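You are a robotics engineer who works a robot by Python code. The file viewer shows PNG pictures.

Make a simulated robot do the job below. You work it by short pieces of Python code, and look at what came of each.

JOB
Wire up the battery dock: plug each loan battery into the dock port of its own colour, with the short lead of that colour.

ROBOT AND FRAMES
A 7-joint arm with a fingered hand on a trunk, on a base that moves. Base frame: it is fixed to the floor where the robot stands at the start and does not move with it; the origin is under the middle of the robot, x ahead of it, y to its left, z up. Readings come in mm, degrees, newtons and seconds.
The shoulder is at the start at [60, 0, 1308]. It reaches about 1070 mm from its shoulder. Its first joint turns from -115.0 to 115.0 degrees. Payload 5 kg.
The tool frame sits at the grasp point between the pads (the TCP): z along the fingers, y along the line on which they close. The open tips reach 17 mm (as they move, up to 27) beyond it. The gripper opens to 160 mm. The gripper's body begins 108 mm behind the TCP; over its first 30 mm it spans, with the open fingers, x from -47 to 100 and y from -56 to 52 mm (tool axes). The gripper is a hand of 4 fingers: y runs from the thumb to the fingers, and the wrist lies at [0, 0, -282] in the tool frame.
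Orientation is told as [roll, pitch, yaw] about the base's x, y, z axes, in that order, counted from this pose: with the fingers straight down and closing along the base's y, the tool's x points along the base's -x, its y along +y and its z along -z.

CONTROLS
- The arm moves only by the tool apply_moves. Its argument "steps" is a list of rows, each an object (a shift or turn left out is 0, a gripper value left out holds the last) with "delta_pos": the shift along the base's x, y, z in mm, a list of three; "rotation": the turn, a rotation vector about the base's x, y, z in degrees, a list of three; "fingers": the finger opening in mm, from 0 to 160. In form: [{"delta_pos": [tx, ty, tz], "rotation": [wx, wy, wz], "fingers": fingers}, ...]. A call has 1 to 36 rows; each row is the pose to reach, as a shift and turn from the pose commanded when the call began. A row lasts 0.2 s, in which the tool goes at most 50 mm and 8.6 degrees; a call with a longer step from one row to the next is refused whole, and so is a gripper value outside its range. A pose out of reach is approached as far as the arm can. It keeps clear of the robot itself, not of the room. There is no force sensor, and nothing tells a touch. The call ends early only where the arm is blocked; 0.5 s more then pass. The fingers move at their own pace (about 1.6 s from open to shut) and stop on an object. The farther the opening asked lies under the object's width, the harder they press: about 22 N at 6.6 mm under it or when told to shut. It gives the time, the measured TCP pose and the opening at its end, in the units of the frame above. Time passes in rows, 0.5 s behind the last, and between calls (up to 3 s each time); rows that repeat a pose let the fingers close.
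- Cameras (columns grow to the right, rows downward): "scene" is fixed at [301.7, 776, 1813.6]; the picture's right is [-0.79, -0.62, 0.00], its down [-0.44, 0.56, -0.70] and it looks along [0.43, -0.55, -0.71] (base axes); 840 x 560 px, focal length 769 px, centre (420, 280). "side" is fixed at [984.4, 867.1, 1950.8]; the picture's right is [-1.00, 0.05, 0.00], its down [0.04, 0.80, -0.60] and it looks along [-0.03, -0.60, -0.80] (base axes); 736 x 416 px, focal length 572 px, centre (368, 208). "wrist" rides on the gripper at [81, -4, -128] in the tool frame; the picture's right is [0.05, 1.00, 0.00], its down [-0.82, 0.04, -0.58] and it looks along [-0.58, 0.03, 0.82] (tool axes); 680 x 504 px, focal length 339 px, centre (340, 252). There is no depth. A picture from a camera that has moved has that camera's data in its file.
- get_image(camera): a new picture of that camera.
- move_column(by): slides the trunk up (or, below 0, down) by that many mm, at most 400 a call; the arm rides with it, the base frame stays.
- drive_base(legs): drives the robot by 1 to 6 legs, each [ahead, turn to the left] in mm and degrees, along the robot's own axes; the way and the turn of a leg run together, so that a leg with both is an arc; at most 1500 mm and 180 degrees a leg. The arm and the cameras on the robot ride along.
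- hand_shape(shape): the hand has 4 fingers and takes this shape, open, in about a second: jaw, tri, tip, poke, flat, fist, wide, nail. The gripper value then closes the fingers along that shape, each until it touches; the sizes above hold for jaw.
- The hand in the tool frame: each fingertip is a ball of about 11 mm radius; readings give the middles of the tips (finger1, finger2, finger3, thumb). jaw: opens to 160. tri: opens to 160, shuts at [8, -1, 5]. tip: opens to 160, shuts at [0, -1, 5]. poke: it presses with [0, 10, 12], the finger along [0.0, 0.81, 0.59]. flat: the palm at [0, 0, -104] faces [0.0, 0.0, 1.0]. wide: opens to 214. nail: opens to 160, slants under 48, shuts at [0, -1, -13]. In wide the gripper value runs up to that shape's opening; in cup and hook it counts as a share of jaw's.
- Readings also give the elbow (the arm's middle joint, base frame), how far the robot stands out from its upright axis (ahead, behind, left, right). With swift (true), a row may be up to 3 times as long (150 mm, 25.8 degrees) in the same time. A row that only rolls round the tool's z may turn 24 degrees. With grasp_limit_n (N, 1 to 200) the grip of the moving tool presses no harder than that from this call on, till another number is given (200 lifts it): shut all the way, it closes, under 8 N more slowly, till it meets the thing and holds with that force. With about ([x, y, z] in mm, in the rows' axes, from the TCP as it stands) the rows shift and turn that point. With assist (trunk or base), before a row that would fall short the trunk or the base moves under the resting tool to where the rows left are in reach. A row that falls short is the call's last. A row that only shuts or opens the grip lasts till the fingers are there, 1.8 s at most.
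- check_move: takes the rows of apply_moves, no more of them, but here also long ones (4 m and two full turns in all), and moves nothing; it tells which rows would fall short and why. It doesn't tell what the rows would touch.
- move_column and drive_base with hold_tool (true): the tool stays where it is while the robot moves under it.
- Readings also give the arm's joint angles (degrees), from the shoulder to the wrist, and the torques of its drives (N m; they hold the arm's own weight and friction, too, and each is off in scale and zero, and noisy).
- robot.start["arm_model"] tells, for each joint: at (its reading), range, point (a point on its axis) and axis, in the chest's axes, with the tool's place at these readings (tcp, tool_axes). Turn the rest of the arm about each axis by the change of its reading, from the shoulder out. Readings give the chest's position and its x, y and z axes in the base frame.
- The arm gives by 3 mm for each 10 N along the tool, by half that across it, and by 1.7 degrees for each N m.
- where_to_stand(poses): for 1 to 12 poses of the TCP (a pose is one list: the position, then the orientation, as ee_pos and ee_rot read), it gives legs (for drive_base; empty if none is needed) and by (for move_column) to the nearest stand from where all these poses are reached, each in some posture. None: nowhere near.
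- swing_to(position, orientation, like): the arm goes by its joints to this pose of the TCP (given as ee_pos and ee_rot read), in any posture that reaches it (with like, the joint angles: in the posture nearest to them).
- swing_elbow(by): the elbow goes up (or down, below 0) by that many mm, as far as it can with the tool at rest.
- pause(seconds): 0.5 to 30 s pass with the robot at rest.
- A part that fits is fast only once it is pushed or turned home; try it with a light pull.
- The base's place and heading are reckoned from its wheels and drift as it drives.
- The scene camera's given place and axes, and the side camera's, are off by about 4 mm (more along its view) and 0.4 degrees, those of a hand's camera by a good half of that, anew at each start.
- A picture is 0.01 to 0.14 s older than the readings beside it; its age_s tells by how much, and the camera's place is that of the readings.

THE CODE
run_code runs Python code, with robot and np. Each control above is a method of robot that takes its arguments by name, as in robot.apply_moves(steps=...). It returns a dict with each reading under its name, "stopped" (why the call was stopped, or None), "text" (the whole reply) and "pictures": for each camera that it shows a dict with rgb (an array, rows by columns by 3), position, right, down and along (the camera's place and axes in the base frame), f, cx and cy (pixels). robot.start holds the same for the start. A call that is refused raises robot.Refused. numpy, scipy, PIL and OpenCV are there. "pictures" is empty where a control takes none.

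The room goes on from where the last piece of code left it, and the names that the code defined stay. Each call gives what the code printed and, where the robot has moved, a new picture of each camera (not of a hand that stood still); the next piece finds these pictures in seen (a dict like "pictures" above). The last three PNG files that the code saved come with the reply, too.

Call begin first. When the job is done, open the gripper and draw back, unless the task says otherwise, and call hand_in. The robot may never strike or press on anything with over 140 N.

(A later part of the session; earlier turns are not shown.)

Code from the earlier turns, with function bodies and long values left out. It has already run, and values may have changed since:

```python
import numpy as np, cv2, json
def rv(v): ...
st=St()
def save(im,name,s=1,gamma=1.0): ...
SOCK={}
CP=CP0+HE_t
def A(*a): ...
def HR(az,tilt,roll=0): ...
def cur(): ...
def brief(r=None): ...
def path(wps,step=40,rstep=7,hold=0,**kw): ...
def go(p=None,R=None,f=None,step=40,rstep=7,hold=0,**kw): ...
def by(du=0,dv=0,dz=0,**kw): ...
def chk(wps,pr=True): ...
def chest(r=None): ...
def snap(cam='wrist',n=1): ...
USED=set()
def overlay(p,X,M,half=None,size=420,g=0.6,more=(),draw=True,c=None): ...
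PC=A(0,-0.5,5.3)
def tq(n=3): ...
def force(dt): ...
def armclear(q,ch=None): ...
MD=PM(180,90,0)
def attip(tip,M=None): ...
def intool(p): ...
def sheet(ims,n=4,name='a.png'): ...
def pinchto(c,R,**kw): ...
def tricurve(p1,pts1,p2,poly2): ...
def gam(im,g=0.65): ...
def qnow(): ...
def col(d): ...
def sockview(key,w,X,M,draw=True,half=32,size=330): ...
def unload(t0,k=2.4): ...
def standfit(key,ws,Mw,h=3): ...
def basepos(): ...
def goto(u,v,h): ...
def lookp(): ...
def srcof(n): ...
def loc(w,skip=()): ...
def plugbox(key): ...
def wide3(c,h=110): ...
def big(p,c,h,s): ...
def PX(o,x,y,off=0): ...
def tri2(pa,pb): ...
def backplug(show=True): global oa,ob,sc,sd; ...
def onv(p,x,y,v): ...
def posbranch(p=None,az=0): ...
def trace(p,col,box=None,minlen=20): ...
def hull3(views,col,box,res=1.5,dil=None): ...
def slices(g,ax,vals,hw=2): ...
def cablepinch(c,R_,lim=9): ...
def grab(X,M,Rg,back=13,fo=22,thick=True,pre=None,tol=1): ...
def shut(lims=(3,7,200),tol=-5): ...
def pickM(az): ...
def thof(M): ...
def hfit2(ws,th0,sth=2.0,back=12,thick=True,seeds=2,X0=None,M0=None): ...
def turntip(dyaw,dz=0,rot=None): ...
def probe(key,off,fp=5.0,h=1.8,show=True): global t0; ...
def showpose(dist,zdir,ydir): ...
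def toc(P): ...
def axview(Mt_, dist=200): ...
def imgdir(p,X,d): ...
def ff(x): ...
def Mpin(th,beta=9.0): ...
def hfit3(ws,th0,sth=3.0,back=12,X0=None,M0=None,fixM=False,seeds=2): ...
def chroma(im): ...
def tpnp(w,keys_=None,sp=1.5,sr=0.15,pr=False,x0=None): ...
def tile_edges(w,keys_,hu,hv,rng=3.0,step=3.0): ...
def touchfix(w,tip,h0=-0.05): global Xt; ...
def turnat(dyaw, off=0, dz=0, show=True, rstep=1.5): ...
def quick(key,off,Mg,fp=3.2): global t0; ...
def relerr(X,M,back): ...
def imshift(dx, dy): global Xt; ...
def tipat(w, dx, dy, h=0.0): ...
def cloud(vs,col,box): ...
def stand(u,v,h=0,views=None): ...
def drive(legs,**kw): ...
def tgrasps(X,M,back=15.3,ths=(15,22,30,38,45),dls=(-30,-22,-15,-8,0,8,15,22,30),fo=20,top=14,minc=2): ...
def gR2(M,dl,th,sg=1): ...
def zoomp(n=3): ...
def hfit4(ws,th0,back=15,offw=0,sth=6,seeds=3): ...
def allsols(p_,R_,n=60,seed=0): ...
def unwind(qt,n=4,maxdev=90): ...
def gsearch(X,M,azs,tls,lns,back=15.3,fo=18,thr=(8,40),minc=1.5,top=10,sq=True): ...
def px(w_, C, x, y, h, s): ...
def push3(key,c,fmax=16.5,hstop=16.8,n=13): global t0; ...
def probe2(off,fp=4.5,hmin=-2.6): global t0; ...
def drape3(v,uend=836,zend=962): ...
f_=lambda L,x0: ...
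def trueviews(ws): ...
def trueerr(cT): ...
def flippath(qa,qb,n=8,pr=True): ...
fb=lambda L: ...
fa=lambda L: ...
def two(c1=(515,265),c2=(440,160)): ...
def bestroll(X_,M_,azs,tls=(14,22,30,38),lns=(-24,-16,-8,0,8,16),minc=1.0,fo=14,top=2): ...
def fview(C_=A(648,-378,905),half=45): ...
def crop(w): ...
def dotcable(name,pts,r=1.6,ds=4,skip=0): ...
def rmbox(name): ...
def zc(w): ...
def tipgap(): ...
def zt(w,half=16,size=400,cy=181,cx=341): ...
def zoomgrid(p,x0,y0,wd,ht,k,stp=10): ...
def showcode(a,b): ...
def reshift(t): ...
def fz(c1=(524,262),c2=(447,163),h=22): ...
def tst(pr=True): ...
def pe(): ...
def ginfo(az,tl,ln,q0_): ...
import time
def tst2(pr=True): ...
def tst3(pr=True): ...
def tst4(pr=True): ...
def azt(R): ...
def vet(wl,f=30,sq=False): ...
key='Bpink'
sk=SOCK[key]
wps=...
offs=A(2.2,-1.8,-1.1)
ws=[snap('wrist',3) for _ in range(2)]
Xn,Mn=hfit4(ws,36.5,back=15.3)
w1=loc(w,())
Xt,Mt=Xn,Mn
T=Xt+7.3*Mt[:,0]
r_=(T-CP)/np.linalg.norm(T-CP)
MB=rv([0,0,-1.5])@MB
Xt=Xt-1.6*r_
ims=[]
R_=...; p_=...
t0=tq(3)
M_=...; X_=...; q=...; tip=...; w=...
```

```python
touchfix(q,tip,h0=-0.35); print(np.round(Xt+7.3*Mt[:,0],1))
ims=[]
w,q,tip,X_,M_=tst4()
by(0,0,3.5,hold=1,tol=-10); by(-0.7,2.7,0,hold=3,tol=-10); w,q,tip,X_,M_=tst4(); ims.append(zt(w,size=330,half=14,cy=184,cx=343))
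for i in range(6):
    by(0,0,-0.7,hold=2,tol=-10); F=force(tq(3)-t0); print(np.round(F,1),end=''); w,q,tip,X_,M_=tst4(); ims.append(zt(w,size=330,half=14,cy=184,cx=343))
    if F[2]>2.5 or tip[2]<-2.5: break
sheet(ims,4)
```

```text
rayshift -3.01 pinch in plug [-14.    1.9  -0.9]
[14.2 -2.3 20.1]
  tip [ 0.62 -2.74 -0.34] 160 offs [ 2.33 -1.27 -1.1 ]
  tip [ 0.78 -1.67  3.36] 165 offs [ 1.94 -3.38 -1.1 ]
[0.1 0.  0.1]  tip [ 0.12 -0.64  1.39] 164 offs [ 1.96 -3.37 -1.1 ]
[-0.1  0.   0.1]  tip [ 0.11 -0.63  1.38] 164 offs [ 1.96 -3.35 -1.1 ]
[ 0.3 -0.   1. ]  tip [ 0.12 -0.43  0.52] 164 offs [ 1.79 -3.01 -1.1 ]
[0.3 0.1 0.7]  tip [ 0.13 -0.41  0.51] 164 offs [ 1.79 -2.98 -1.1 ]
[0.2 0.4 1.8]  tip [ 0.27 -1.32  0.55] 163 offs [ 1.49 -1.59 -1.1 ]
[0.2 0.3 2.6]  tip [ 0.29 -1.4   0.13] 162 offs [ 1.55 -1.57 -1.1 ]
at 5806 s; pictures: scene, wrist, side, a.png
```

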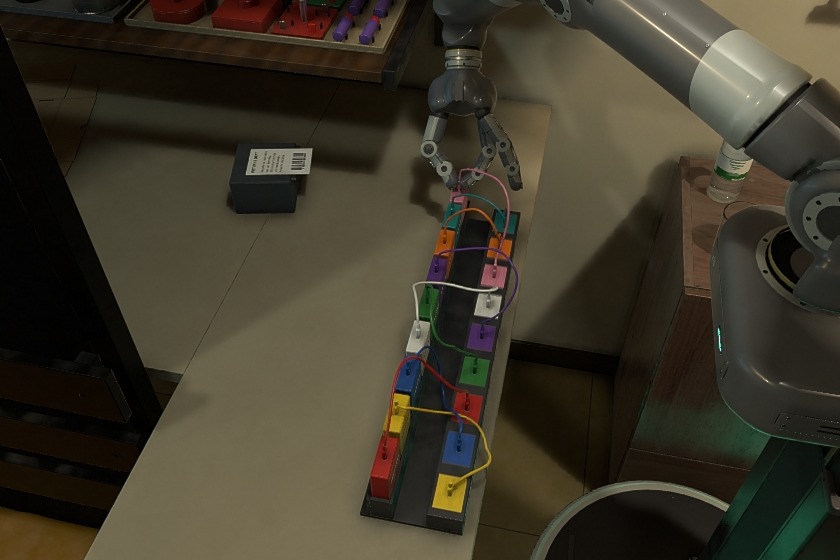

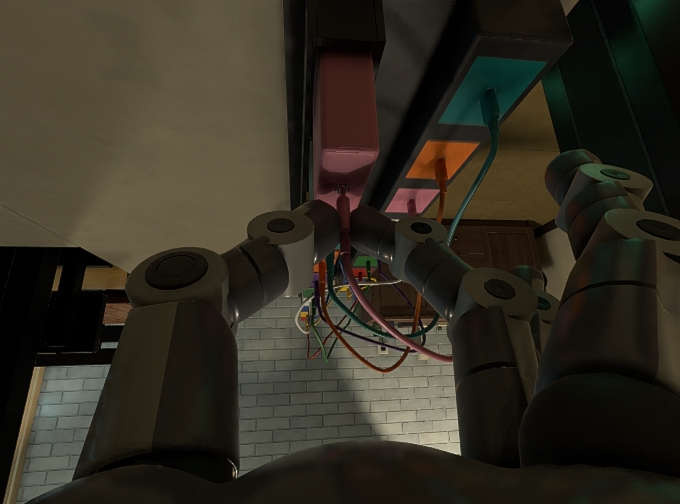

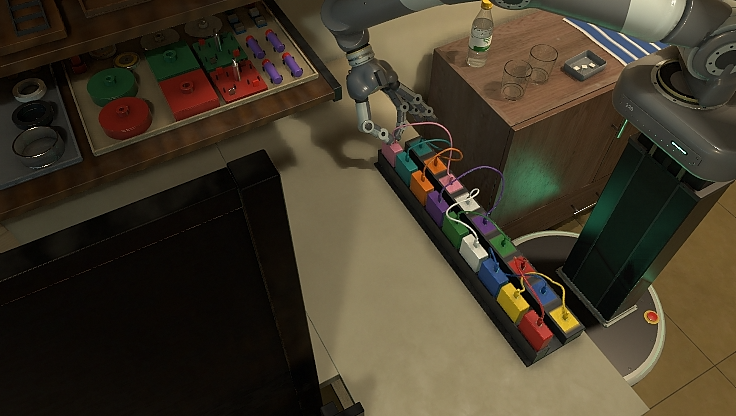

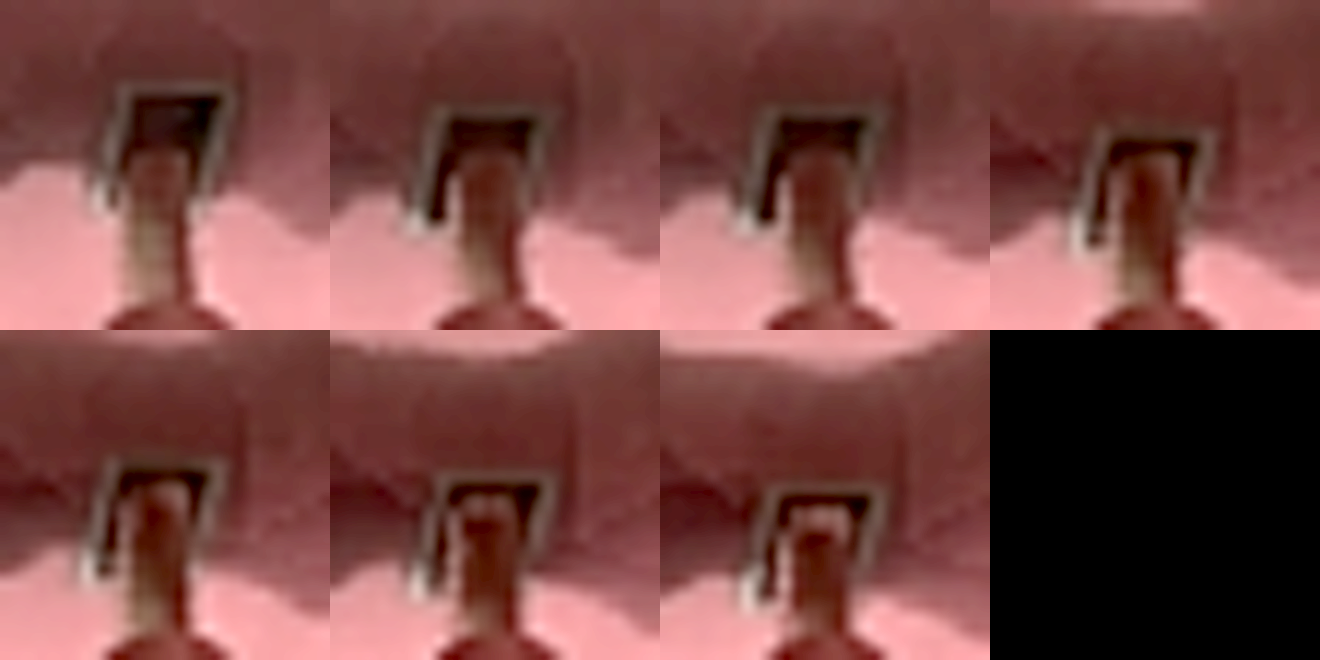

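```python
ims=[]
for i in range(8):
    lat=np.clip(F[:2]*0.25,-0.3,0.3)
    by(lat[0],lat[1],-0.8,hold=2,tol=-10); F=force(tq(3)-t0); print(np.round(F,1),end=''); w,q,tip,X_,M_=tst4(); ims.append(zt(w,size=330,half=16,cy=190,cx=343))
    if F[2]>8 or tip[2]<-4: break
sheet(ims,4)
```

```text
[0.  0.2 4.7]  tip [ 0.14 -0.82 -1.1 ] 161 offs [ 1.82 -1.33 -1.1 ]
[0.2 0.2 5.7]  tip [ 0.17 -0.55 -1.68] 162 offs [ 1.89 -1.24 -1.1 ]
[0.2 0.4 5.6]  tip [ 0.26 -1.32 -1.47] 162 offs [ 2.54 -3.31 -1.1 ]
[0.2 0.  7. ]  tip [ 0.2  -0.79 -2.05] 160 offs [ 2.54 -3.23 -1.1 ]
[0.1 0.7 7.3]  tip [-0.02  0.03 -3.28] 159 offs [ 2.18 -1.71 -1.1 ]
[0.2 0.6 8.3]  tip [ 0.02  0.07 -3.69] 159 offs [ 2.24 -1.8  -1.1 ]
at 5818 s; pictures: scene, wrist, side, a.png
```

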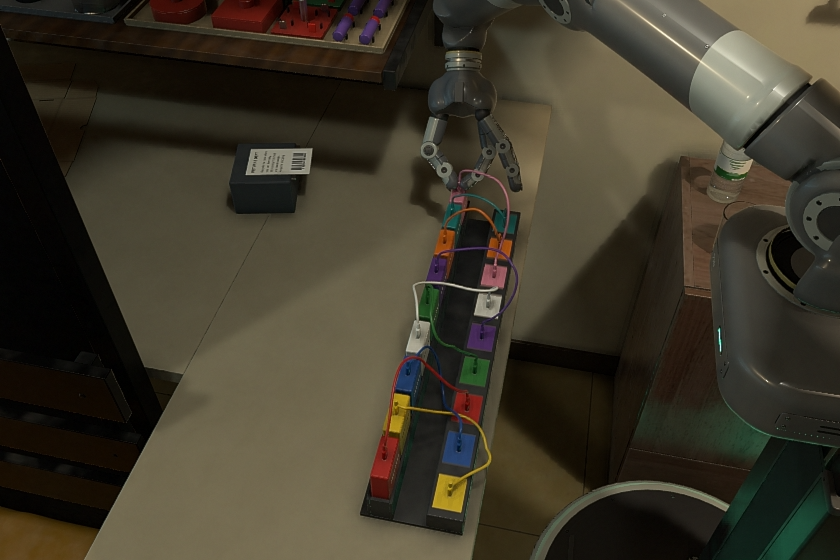

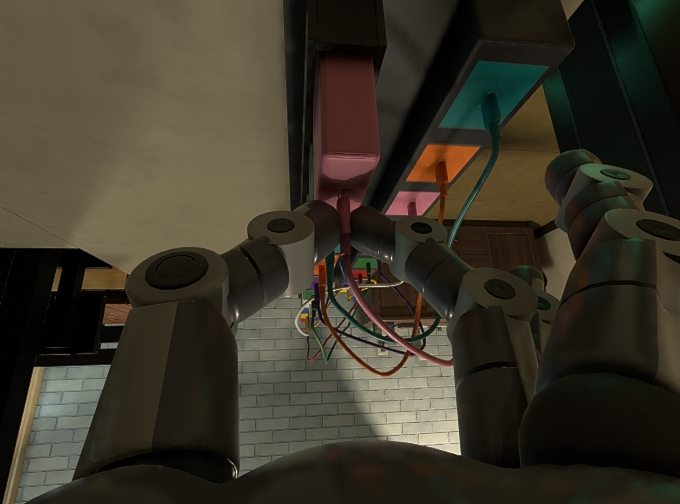

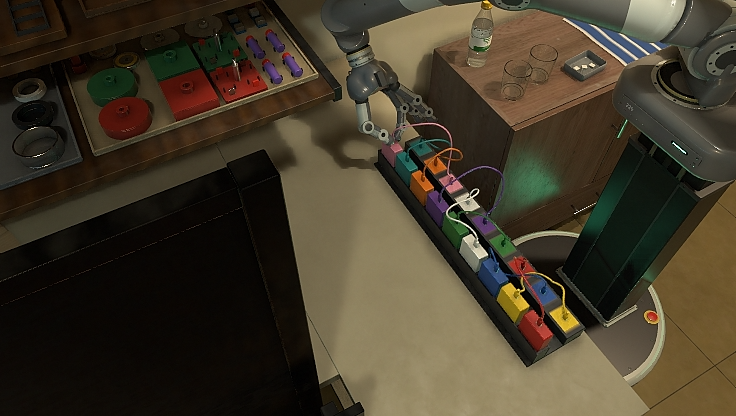

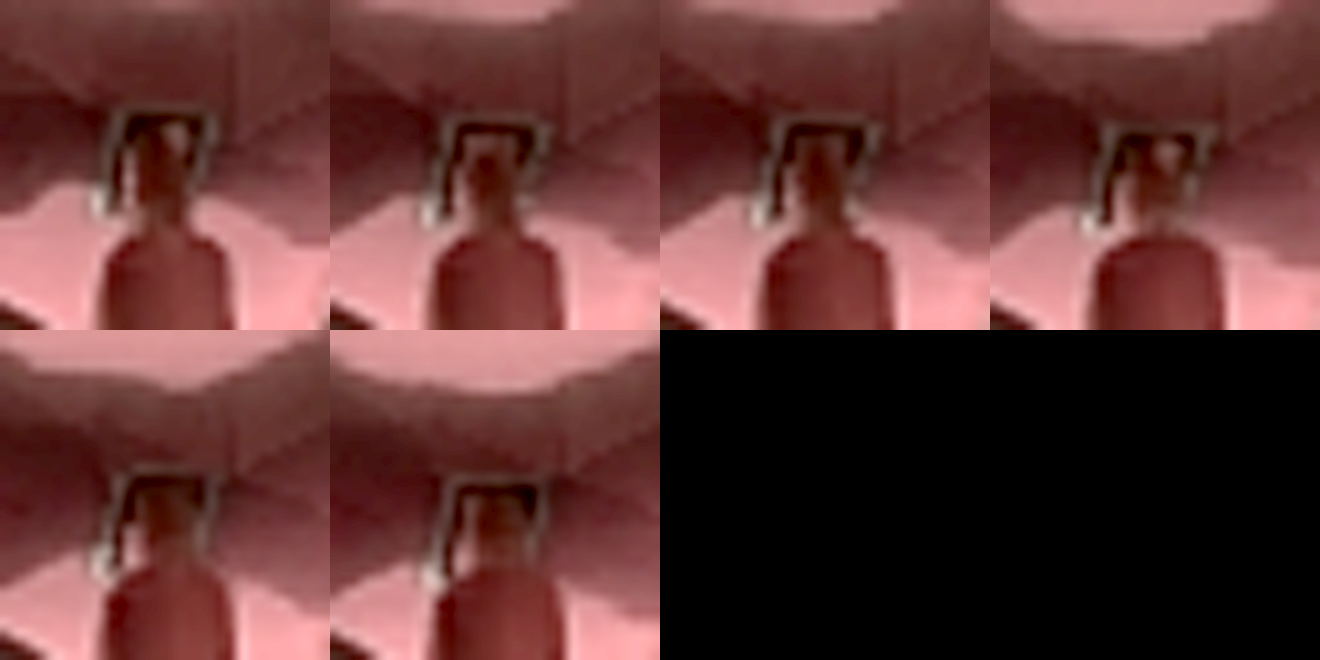

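```python
ims=[]
for i in range(11):
    lat=np.clip(F[:2]*0.25,-0.3,0.3)
    try: by(lat[0],lat[1],-1.0,hold=2,tol=-12)
    except RuntimeError as e: print(e); break
    F=force(tq(3)-t0); print(np.round(F,1),end=''); w,q,tip,X_,M_=tst4(); ims.append(zt(w,size=330,half=20,cy=196,cx=343))
    if F[2]>14.0: break
print(st.r['finger_gap'])
sheet(ims,4)
```

```text
[-0.7  0.2  9.4]  tip [ 1.18 -3.16 -2.15] 160 offs [ 2.69 -5.63 -1.1 ]
[-0.5  0.8 10.7]  tip [ 0.39  0.37 -4.67] 158 offs [ 1.95 -0.02 -1.1 ]
[-0.1  0.5  9. ]  tip [ 0.71 -2.75 -5.29] 161 offs [ 1.84 -4.97 -1.1 ]
[0.2 0.2 9.8]  tip [ 0.63 -2.36 -5.85] 163 offs [ 3.05 -4.26 -1.1 ]
[ 0.1  0.  11.1]  tip [ 0.63 -2.27 -5.9 ] 163 offs [ 3.06 -4.14 -1.1 ]
[ 0.1  0.3 13.8]  tip [ 0.56 -2.14 -6.06] 161 offs [ 3.03 -4.03 -1.1 ]
[-0.1  0.7 16.5]  tip [ 0.52 -2.18 -6.11] 163 offs [ 3.01 -4.17 -1.1 ]
5.7
at 5830 s; pictures: scene, wrist, side, a.png
```

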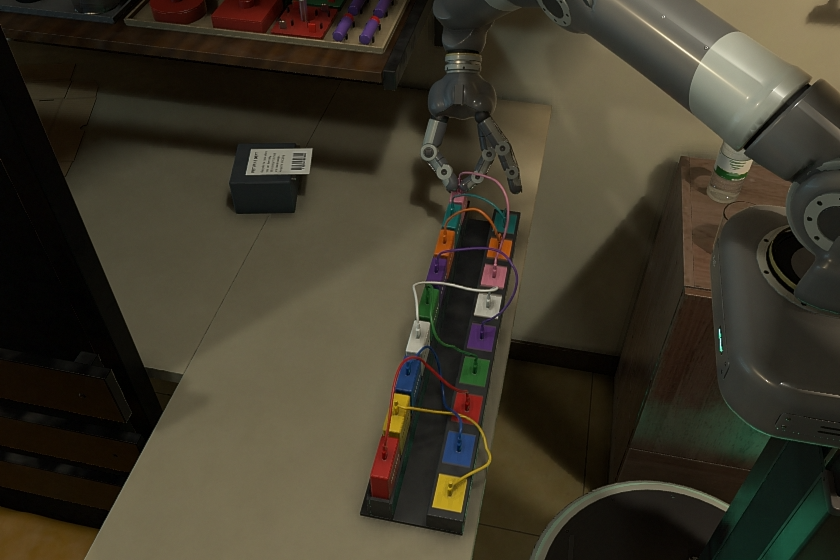

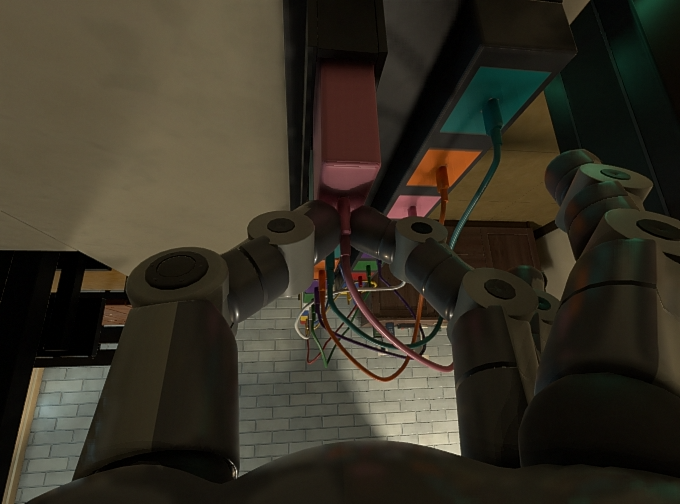

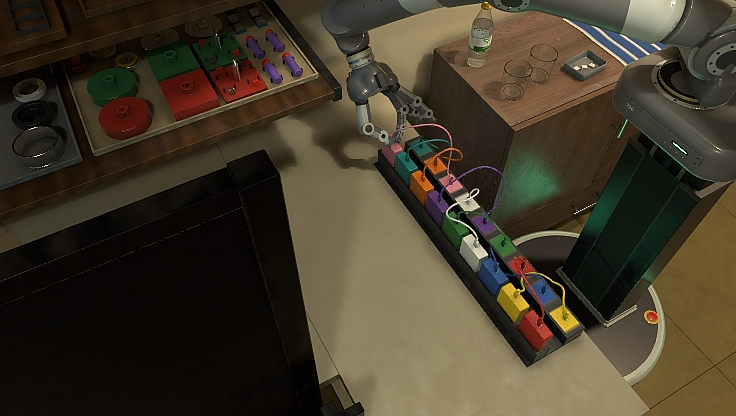

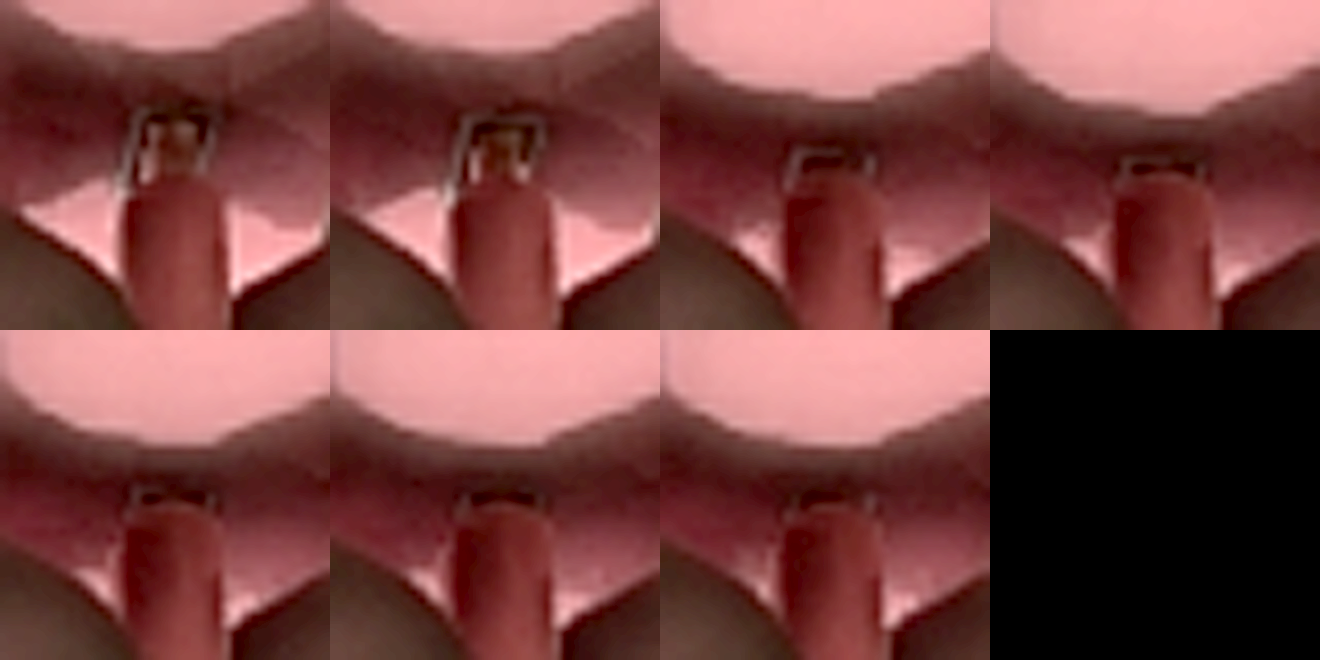

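```python
ims=[]
unload(t0); ims.append(zt(snap('wrist',4),size=330,half=20,cy=196,cx=343)); go(f=14,hold=3,tol=-15); ims.append(zt(snap('wrist',4),size=330,half=30,cy=205,cx=343)); by(0,0,6,tol=-15,hold=1)
p_,R_=cur(); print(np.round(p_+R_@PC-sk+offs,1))
Rp=HR(89,24); pp=sk+A(0,0,26)-offs-Rp@PC; vet([(pp,Rp),(pp-A(0,0,8),Rp)],f=14)
pinchto(sk+A(0,0,26)-offs,Rp,hold=3,rstep=3,tol=-5); brief()
w=snap('wrist',4); w1=tpnp(w,sp=2,x0=offs,pr=True)
X1,M1=standfit(key,[w1],pickM(90),h=1.0); ims.append(sockview(key,w1,X1,M1,True,half=36)); ims.append(sockview(key,w1,X1,M1,False,half=36)); sheet(ims,4)
print(srcof('pinchpos')); print(srcof('pservo'))
```

```text
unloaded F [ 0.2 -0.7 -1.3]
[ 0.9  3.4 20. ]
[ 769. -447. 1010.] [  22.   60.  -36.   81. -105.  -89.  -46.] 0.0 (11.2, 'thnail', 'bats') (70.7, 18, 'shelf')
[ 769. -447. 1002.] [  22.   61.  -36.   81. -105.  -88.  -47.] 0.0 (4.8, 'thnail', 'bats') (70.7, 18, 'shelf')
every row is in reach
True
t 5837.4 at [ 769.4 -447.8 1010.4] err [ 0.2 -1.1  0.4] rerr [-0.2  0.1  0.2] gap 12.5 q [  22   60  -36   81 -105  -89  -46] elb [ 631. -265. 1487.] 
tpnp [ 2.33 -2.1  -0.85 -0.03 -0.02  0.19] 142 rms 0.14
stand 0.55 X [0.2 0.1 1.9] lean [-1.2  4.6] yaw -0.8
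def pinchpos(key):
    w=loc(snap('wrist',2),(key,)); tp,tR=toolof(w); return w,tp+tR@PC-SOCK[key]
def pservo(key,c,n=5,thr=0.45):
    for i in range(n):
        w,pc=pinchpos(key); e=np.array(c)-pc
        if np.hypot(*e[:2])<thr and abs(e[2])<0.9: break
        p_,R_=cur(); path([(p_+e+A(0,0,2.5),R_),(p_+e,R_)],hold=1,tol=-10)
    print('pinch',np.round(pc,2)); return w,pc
at 5837 s; pictures: scene, wrist, side, a.png
```

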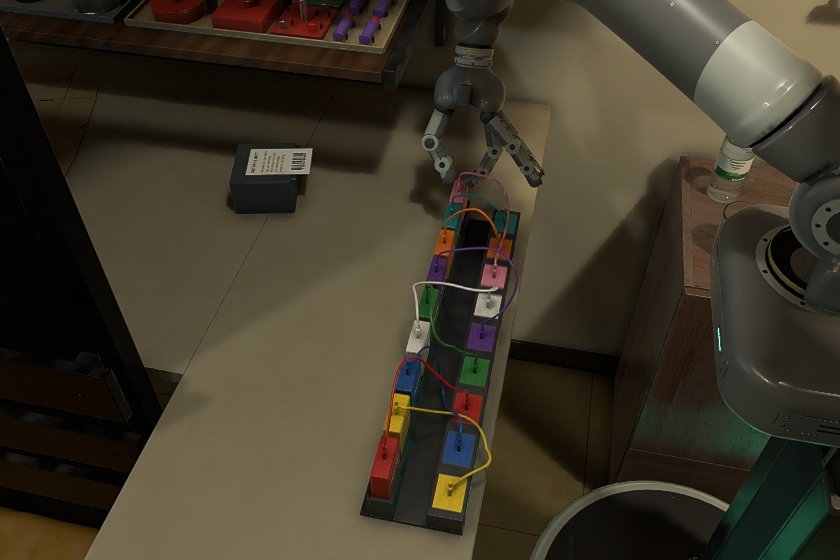

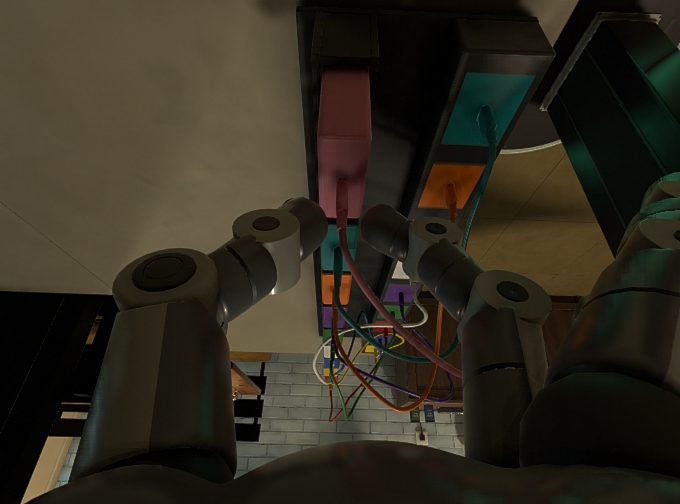

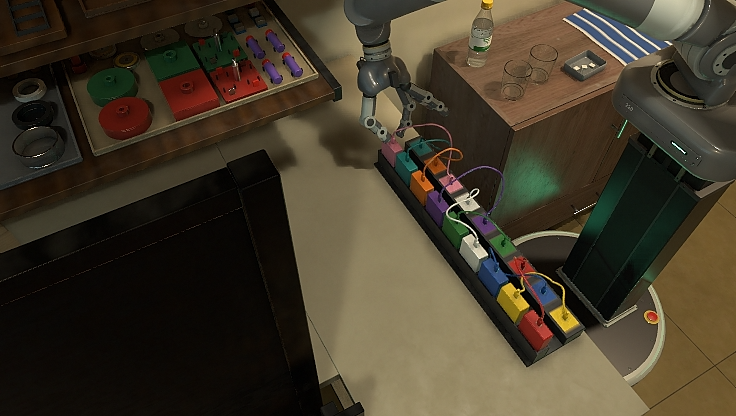

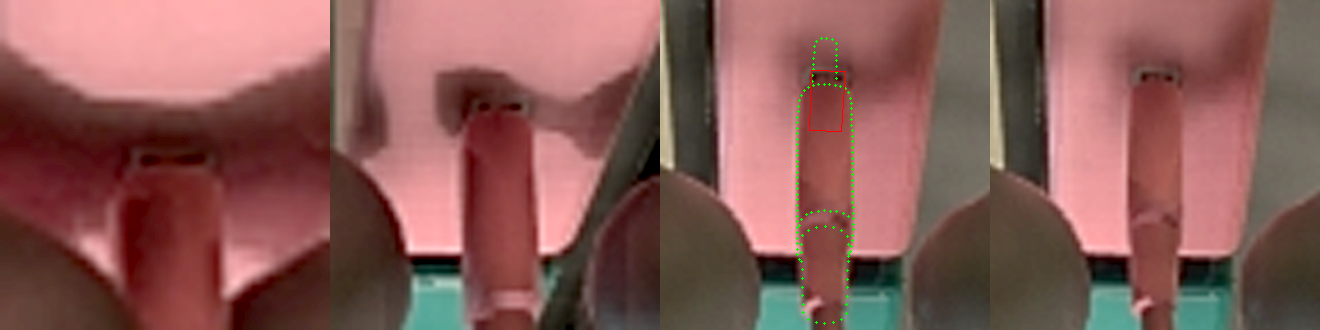

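```python
ims=[]
LOC=lambda w,skip=(): tpnp(w,sp=2,x0=offs)
w=push3(key,A(0,1.0,23.0),fmax=15)
sheet(ims,4)
```

```text
pinch [ 0.27  1.05 22.85]
shut [ 0.3  1.4 22.8] 0.0
 F [0.2 0.7 2.5] pinch [ 0.4  1.3 22.7] 0.0
 F [-0.2  1.3  7.4] pinch [ 0.7  0.4 22.4] 0.0
 F [-0.2  1.4  8.7] pinch [ 0.8  0.2 21.4] 0.0
 F [0.4 1.  9.9] pinch [ 0.4  0.3 21. ] 0.0
 F [ 0.4  0.4 11.6] pinch [ 0.5  0.6 20.8] 0.0
 F [ 0.9  1.4 14. ] pinch [ 0.2  0.  20.8] 0.1
 F [ 1.3  1.1 16.2] pinch [-0.1  0.2 20.6] 0.1
unloaded F [1.1 0.1 1.4]
stand 0.52 X [ 0.7 -0.1  1.5] lean [ 0.  -8.5] yaw 3.8
at 5863 s; pictures: scene, wrist, side, a.png
```

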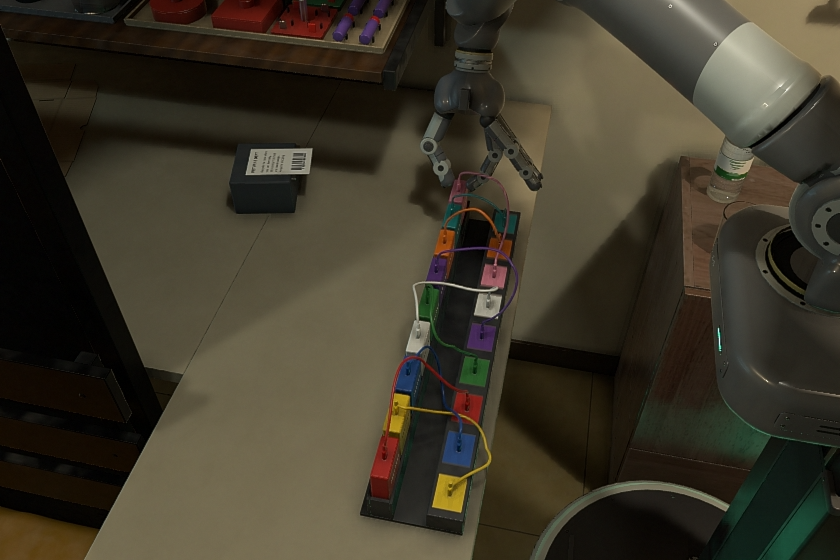

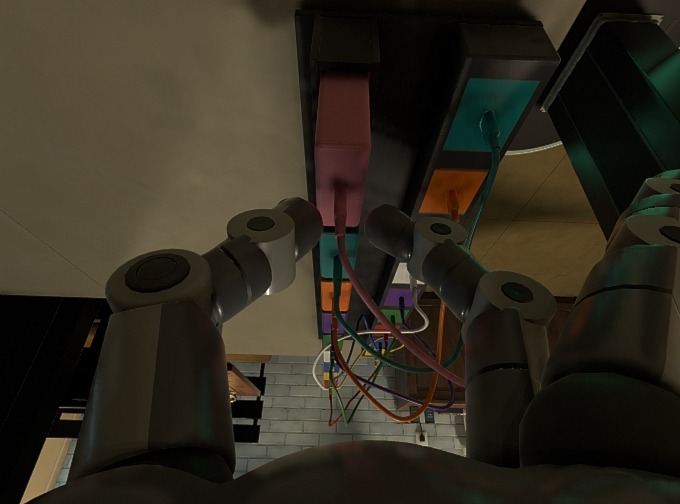

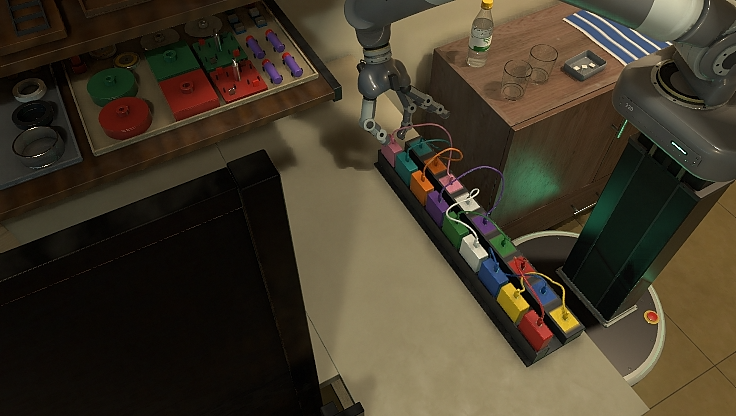

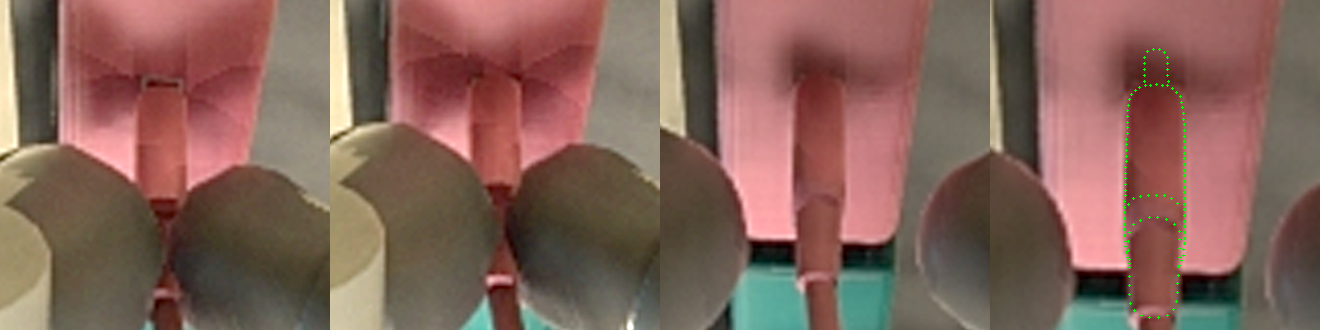

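```python
LOC=None; USED.add(key); plugbox(key)
by(0,-12,25,step=8,tol=-5,hold=1); a1=snap('wrist',3)
by(-5,-18,35,step=10,hold=1); a2=snap('wrist',3)
by(-15,-10,35,step=10,hold=1); brief(); a3=snap('wrist',3)
ims=[]
for w in (a1,a2):
    q=tpnp(w,sp=2,x0=offs,pr=True)
    for k_ in ('Bpink','Bteal','Pteal','Porange'): ims.append(sockview(k_,q,SOCK[k_],MD,False,half=30))
sheet(ims,4); print(sorted(USED),len(USED))
```

```text
t 5866.7 at [ 749.3 -487.2 1098.5] err [-0.7 -1.4 -0.6] rerr [-0.1  0.1  0.2] gap 16.6 q [  26   54  -37   77 -106  -99  -40] elb [ 599. -275. 1522.] 
tpnp [ 1.4  -1.93  0.36  0.   -0.02 -0.02] 176 rms 0.2
tpnp [ 1.87 -1.83 -0.55 -0.    0.    0.06] 169 rms 0.14
['Bblue', 'Bgreen', 'Borange', 'Bpink', 'Bpurple', 'Bred', 'Bteal', 'Bwhite', 'Byellow', 'Pblue', 'Pgreen', 'Porange', 'Ppink', 'Ppurple', 'Pred', 'Pteal', 'Pwhite', 'Pyellow'] 18
at 5867 s; pictures: scene, wrist, side, a.png
```

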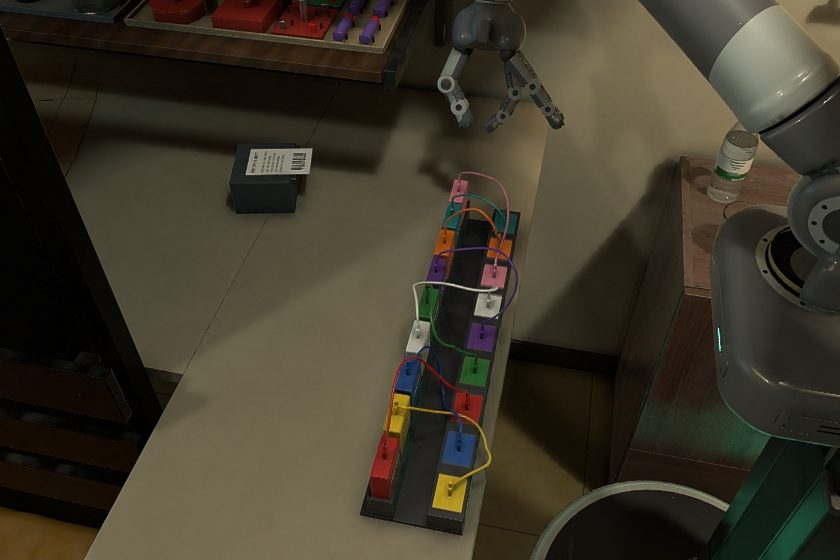

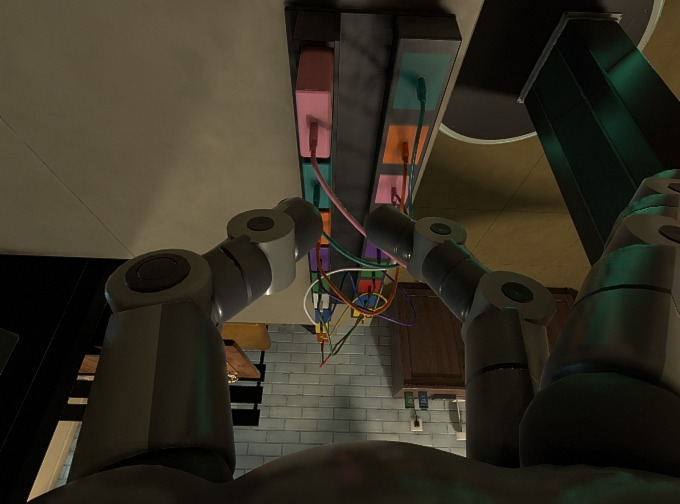

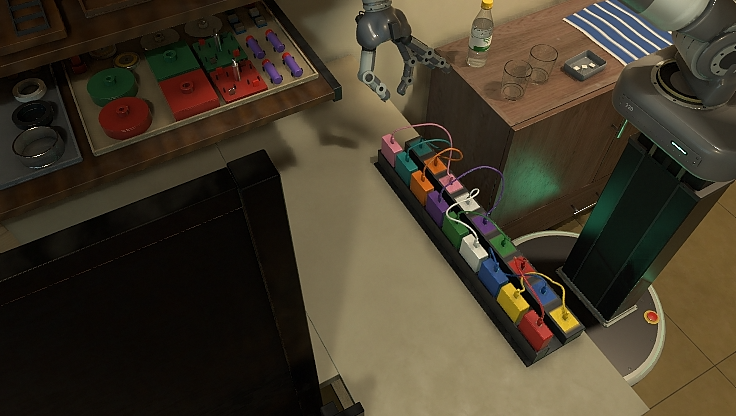

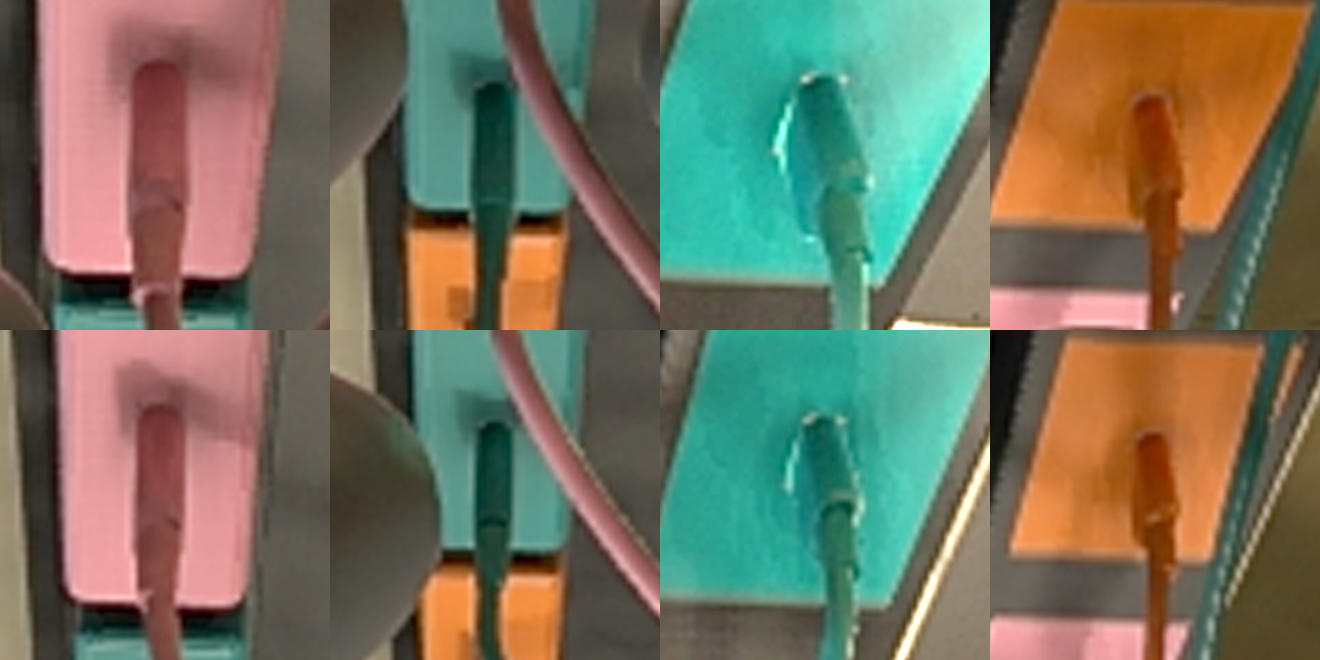

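```python
import inspect
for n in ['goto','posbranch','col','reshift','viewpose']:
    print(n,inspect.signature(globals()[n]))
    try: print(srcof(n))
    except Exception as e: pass
wl=[(A(720,-460,1150),HR(80,25)),(A(690,-340,1175),HR(45,25)),(A(640,-270,1175),HR(0,22)),(A(610,-240,1190),HR(0,0))]
vet(wl,f=30); print(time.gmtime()[3:5])
```

```text
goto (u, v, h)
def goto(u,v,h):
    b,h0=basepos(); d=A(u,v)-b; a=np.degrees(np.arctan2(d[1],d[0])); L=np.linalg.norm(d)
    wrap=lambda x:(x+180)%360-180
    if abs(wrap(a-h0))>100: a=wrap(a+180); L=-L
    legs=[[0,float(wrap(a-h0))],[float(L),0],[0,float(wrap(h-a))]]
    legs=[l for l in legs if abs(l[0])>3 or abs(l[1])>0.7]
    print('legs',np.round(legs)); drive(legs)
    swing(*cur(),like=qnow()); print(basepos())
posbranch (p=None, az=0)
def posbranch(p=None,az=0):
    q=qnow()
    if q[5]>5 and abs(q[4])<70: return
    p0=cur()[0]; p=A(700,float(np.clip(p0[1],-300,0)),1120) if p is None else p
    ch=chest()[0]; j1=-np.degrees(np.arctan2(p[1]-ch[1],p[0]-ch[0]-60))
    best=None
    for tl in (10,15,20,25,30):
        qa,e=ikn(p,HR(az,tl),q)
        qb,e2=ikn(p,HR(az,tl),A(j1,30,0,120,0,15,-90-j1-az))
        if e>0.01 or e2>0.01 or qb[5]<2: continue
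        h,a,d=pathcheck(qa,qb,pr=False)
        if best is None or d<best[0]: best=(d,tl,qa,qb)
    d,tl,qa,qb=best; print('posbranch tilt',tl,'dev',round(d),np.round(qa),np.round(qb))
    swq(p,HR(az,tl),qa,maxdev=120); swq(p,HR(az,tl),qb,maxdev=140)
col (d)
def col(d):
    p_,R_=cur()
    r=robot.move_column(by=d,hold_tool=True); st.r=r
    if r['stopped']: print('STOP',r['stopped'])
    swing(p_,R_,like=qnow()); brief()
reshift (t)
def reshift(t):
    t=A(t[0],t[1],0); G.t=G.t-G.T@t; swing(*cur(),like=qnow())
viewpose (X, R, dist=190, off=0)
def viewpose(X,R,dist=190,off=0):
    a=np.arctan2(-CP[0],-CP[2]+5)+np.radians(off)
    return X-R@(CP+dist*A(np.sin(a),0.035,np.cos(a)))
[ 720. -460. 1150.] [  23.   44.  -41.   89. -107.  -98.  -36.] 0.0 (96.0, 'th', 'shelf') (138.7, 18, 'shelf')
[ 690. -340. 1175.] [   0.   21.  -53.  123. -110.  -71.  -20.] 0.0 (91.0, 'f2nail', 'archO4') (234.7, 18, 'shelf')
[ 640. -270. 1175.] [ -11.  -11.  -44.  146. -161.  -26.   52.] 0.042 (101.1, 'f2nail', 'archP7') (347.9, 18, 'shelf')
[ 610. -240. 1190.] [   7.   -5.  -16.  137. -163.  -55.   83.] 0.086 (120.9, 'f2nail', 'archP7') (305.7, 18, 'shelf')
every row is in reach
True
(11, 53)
at 5867 s; pictures: scene, wrist, side
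```

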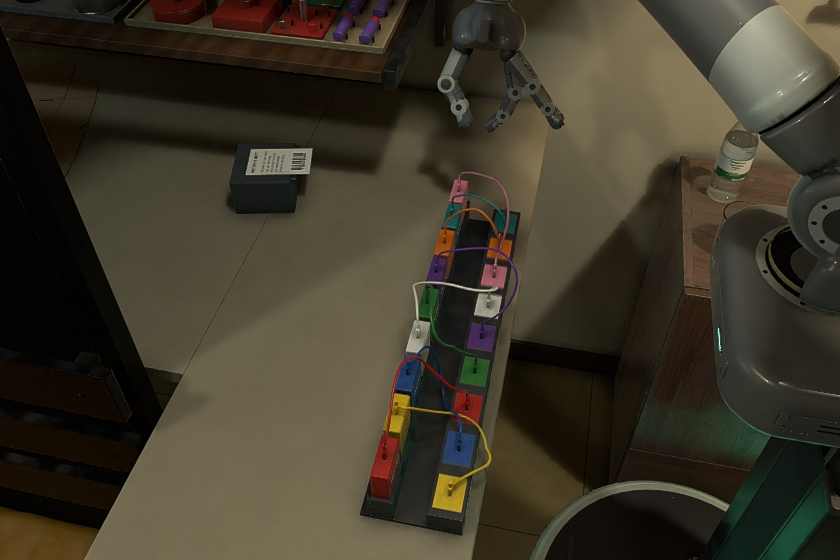

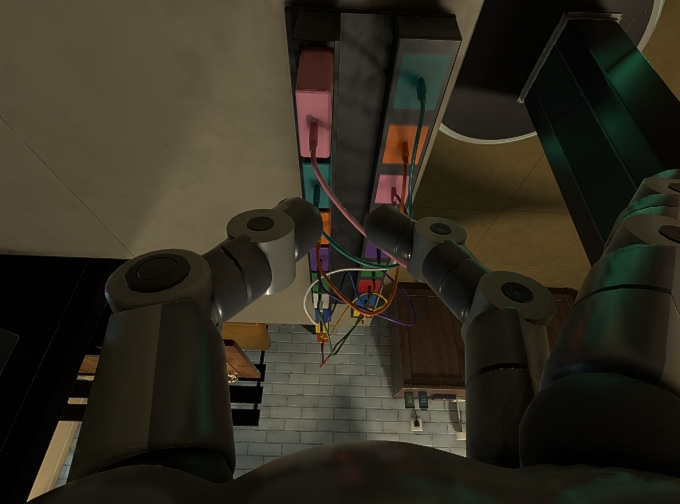

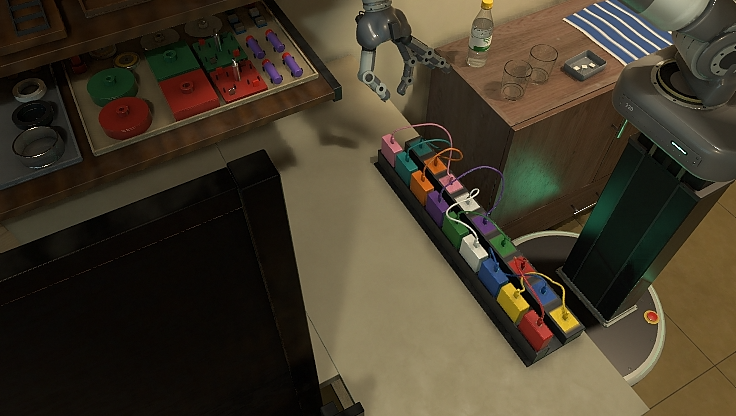

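```python
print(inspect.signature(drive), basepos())
go(*wl[0],f=30,step=15); go(A(680,-370,1175),HR(50,25),step=18,hold=1); brief()
assert 'legs' in str(inspect.signature(drive))
goto(60,-40,0); brief(); print(chest()[0])
```

```text
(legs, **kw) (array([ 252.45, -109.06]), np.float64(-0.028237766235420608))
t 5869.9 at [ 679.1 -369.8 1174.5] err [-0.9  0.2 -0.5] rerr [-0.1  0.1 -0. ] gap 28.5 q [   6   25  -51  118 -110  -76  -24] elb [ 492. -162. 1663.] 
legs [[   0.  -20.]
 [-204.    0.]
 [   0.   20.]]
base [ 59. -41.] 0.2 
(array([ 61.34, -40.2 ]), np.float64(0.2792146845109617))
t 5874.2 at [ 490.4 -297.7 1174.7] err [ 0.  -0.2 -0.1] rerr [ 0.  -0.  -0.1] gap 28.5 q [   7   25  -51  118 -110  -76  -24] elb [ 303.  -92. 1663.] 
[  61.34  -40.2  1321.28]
at 5874 s; pictures: scene, wrist, side
```

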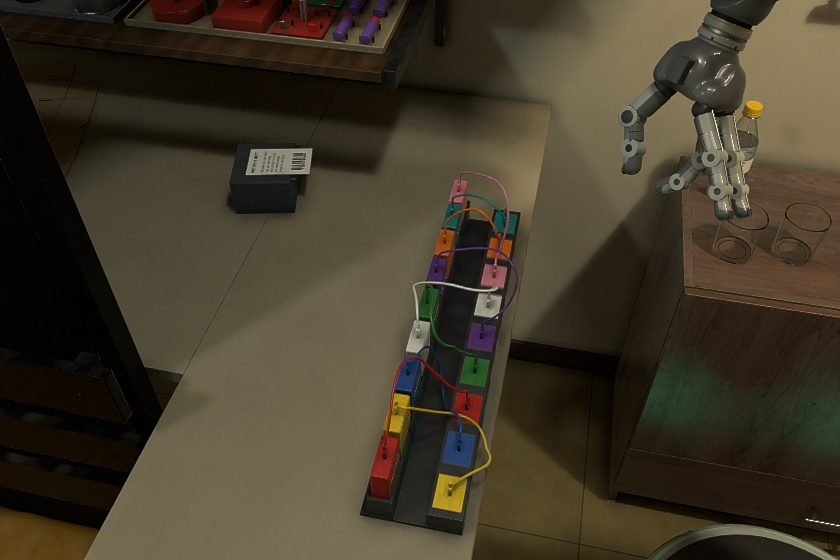

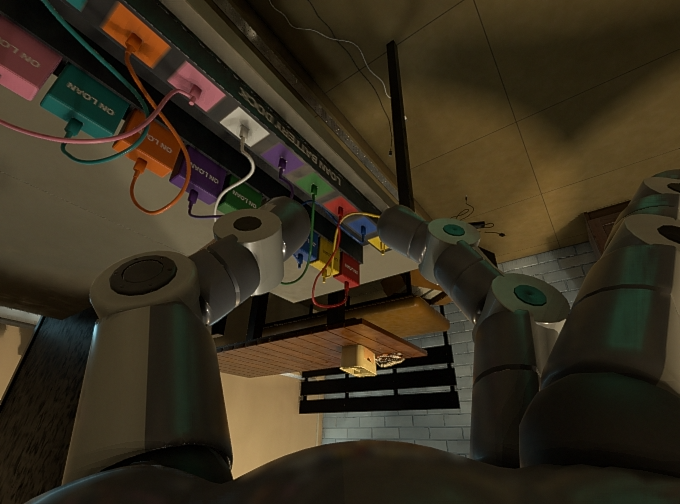

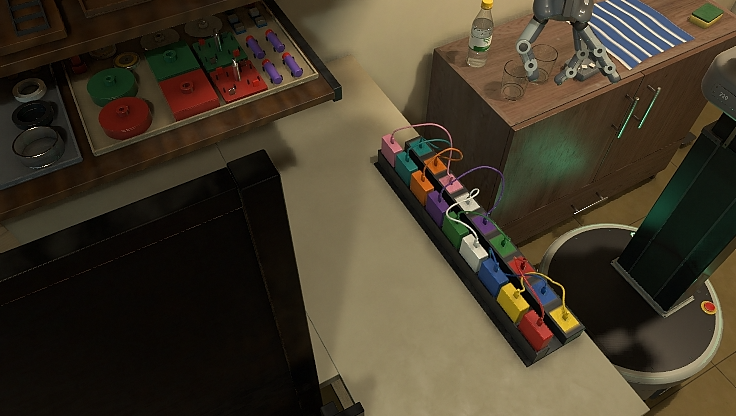

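```python
sc=snap('scene',2); sd=snap('side',2)
print(tricurve(sc,[(491,455),(480,422),(450,412)],sd,[(567,315),(564,300),(556,285),(540,274),(524,274),(517,285)]).round())
wl=[(A(540,-330,1090),HR(25,35)),(A(580,-380,1000),HR(0,48)),(A(580,-250,1000),HR(0,48)),(A(580,-115,1000),HR(0,48)),(A(575,20,1000),HR(0,48))]
vet(wl,f=90)
```

```text
(491, 455) [645.    8.6 902.4] 0.02
(480, 422) [670.1 -52.2 879.7] 3.11
(450, 412) [708.9 -27.3 933.7] 0.02
[[645.   9. 902.]
 [670. -52. 880.]
 [709. -27. 934.]]
[ 540. -330. 1090.] [ 18.  36. -41. 122. -82. -68. -30.] 0.0 (105.2, 'thnail', 'archT6') (278.8, 18, 'bottle')
[ 580. -380. 1000.] [ 30.  49. -26. 123. -42. -68. -46.] 0.0 (56.1, 'f3', 'archP7') (172.3, 18, 'bottle')
[ 580. -250. 1000.] [ 20.  45. -20. 138. -24. -68. -59.] 0.0 (47.5, 'f2nail', 'archP9') (264.4, 18, 'archP8')
[ 580. -115. 1000.] [  6.  43. -10. 146.   2. -70. -66.] 0.073 (49.1, 'thnail', 'archP9') (259.5, 18, 'archP8')
[ 575.   20. 1000.] [-11.  42.   2. 146.  32. -70. -70.] 0.124 (100.6, 'f2nail', 'bar') (316.8, 18, 'archP8')
would fall short: row 4, 5 (row 4: joint 4 at its end (1 is at the shoulder); short by 21.0 mm and 0.0 degrees; the last pose is in reach with the trunk moved by 50.0 mm; with assist the robot looks for a place from which the rows are in reach)
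False
at 5874 s; pictures: scene, wrist, side
```

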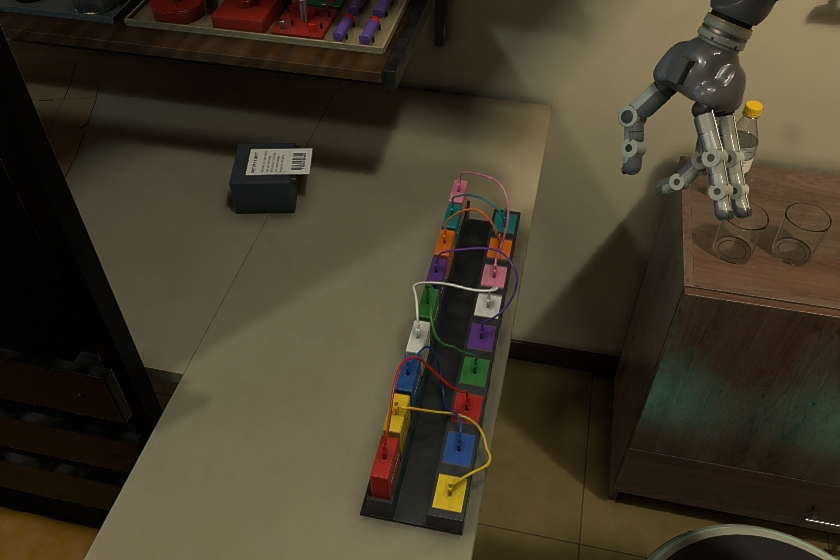

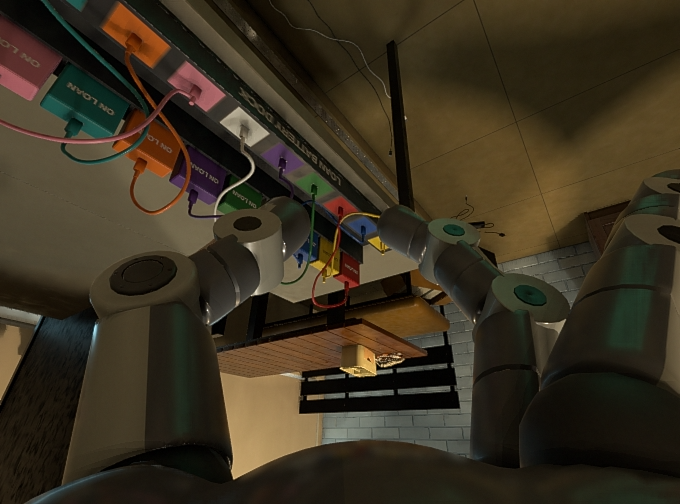

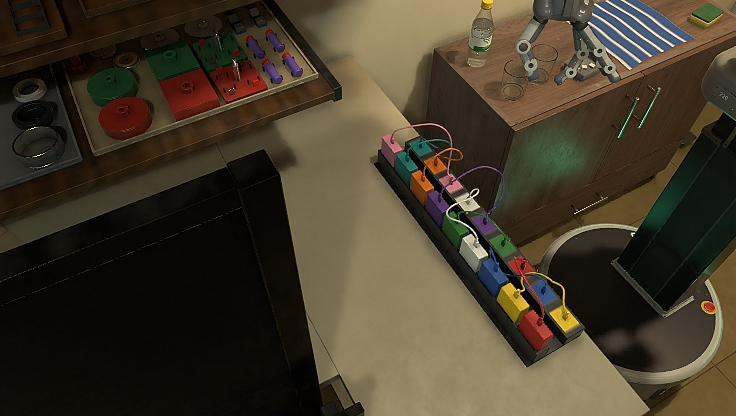

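```python
col(110); assert chk(wl)
go(*wl[0],f=100,step=18); V=[]
for p_,R_ in wl[1:]:
    go(p_,R_,f=100,step=15,hold=4); V.append(snap('wrist',6))
brief()
Q=[]
for w in V:
    q=tpnp(w,sp=5,pr=True); Q.append(q)
save(np.vstack([np.hstack([gam(w['rgb'])[::-1,::-1] for w in V[i:i+2][::-1]]) for i in (0,2)]),'w.png')
```

```text
t 5876.2 at [ 489.4 -298.8 1174.4] err [-1.  -1.3 -0.4] rerr [-0.  -0.  -0.1] gap 28.5 q [  11   32  -47  120 -104  -72  -34] elb [ 335. -108. 1699.] 
every row is in reach
t 5889.4 at [575.3  20.1 999.5] err [ 0.3  0.1 -0.5] rerr [-0.   0.   0.2] gap 97.1 q [ -2  55  10 144  34 -80 -73] elb [ 464.  -22. 1569.] 
tpnp [ 1.86 -1.42 -0.77 -0.03 -0.02  0.08] 143 rms 0.16
tpnp [ 0.42 -2.16 -4.28  0.04 -0.65  0.1 ] 199 rms 0.14
tpnp [ 1.55 -2.38 -1.35  0.05 -0.03  0.15] 215 rms 0.18
tpnp [ 0.96 -0.34 -0.6  -0.15 -0.12  0.03] 168 rms 0.13
at 5889 s; pictures: scene, wrist, side, w.png
```

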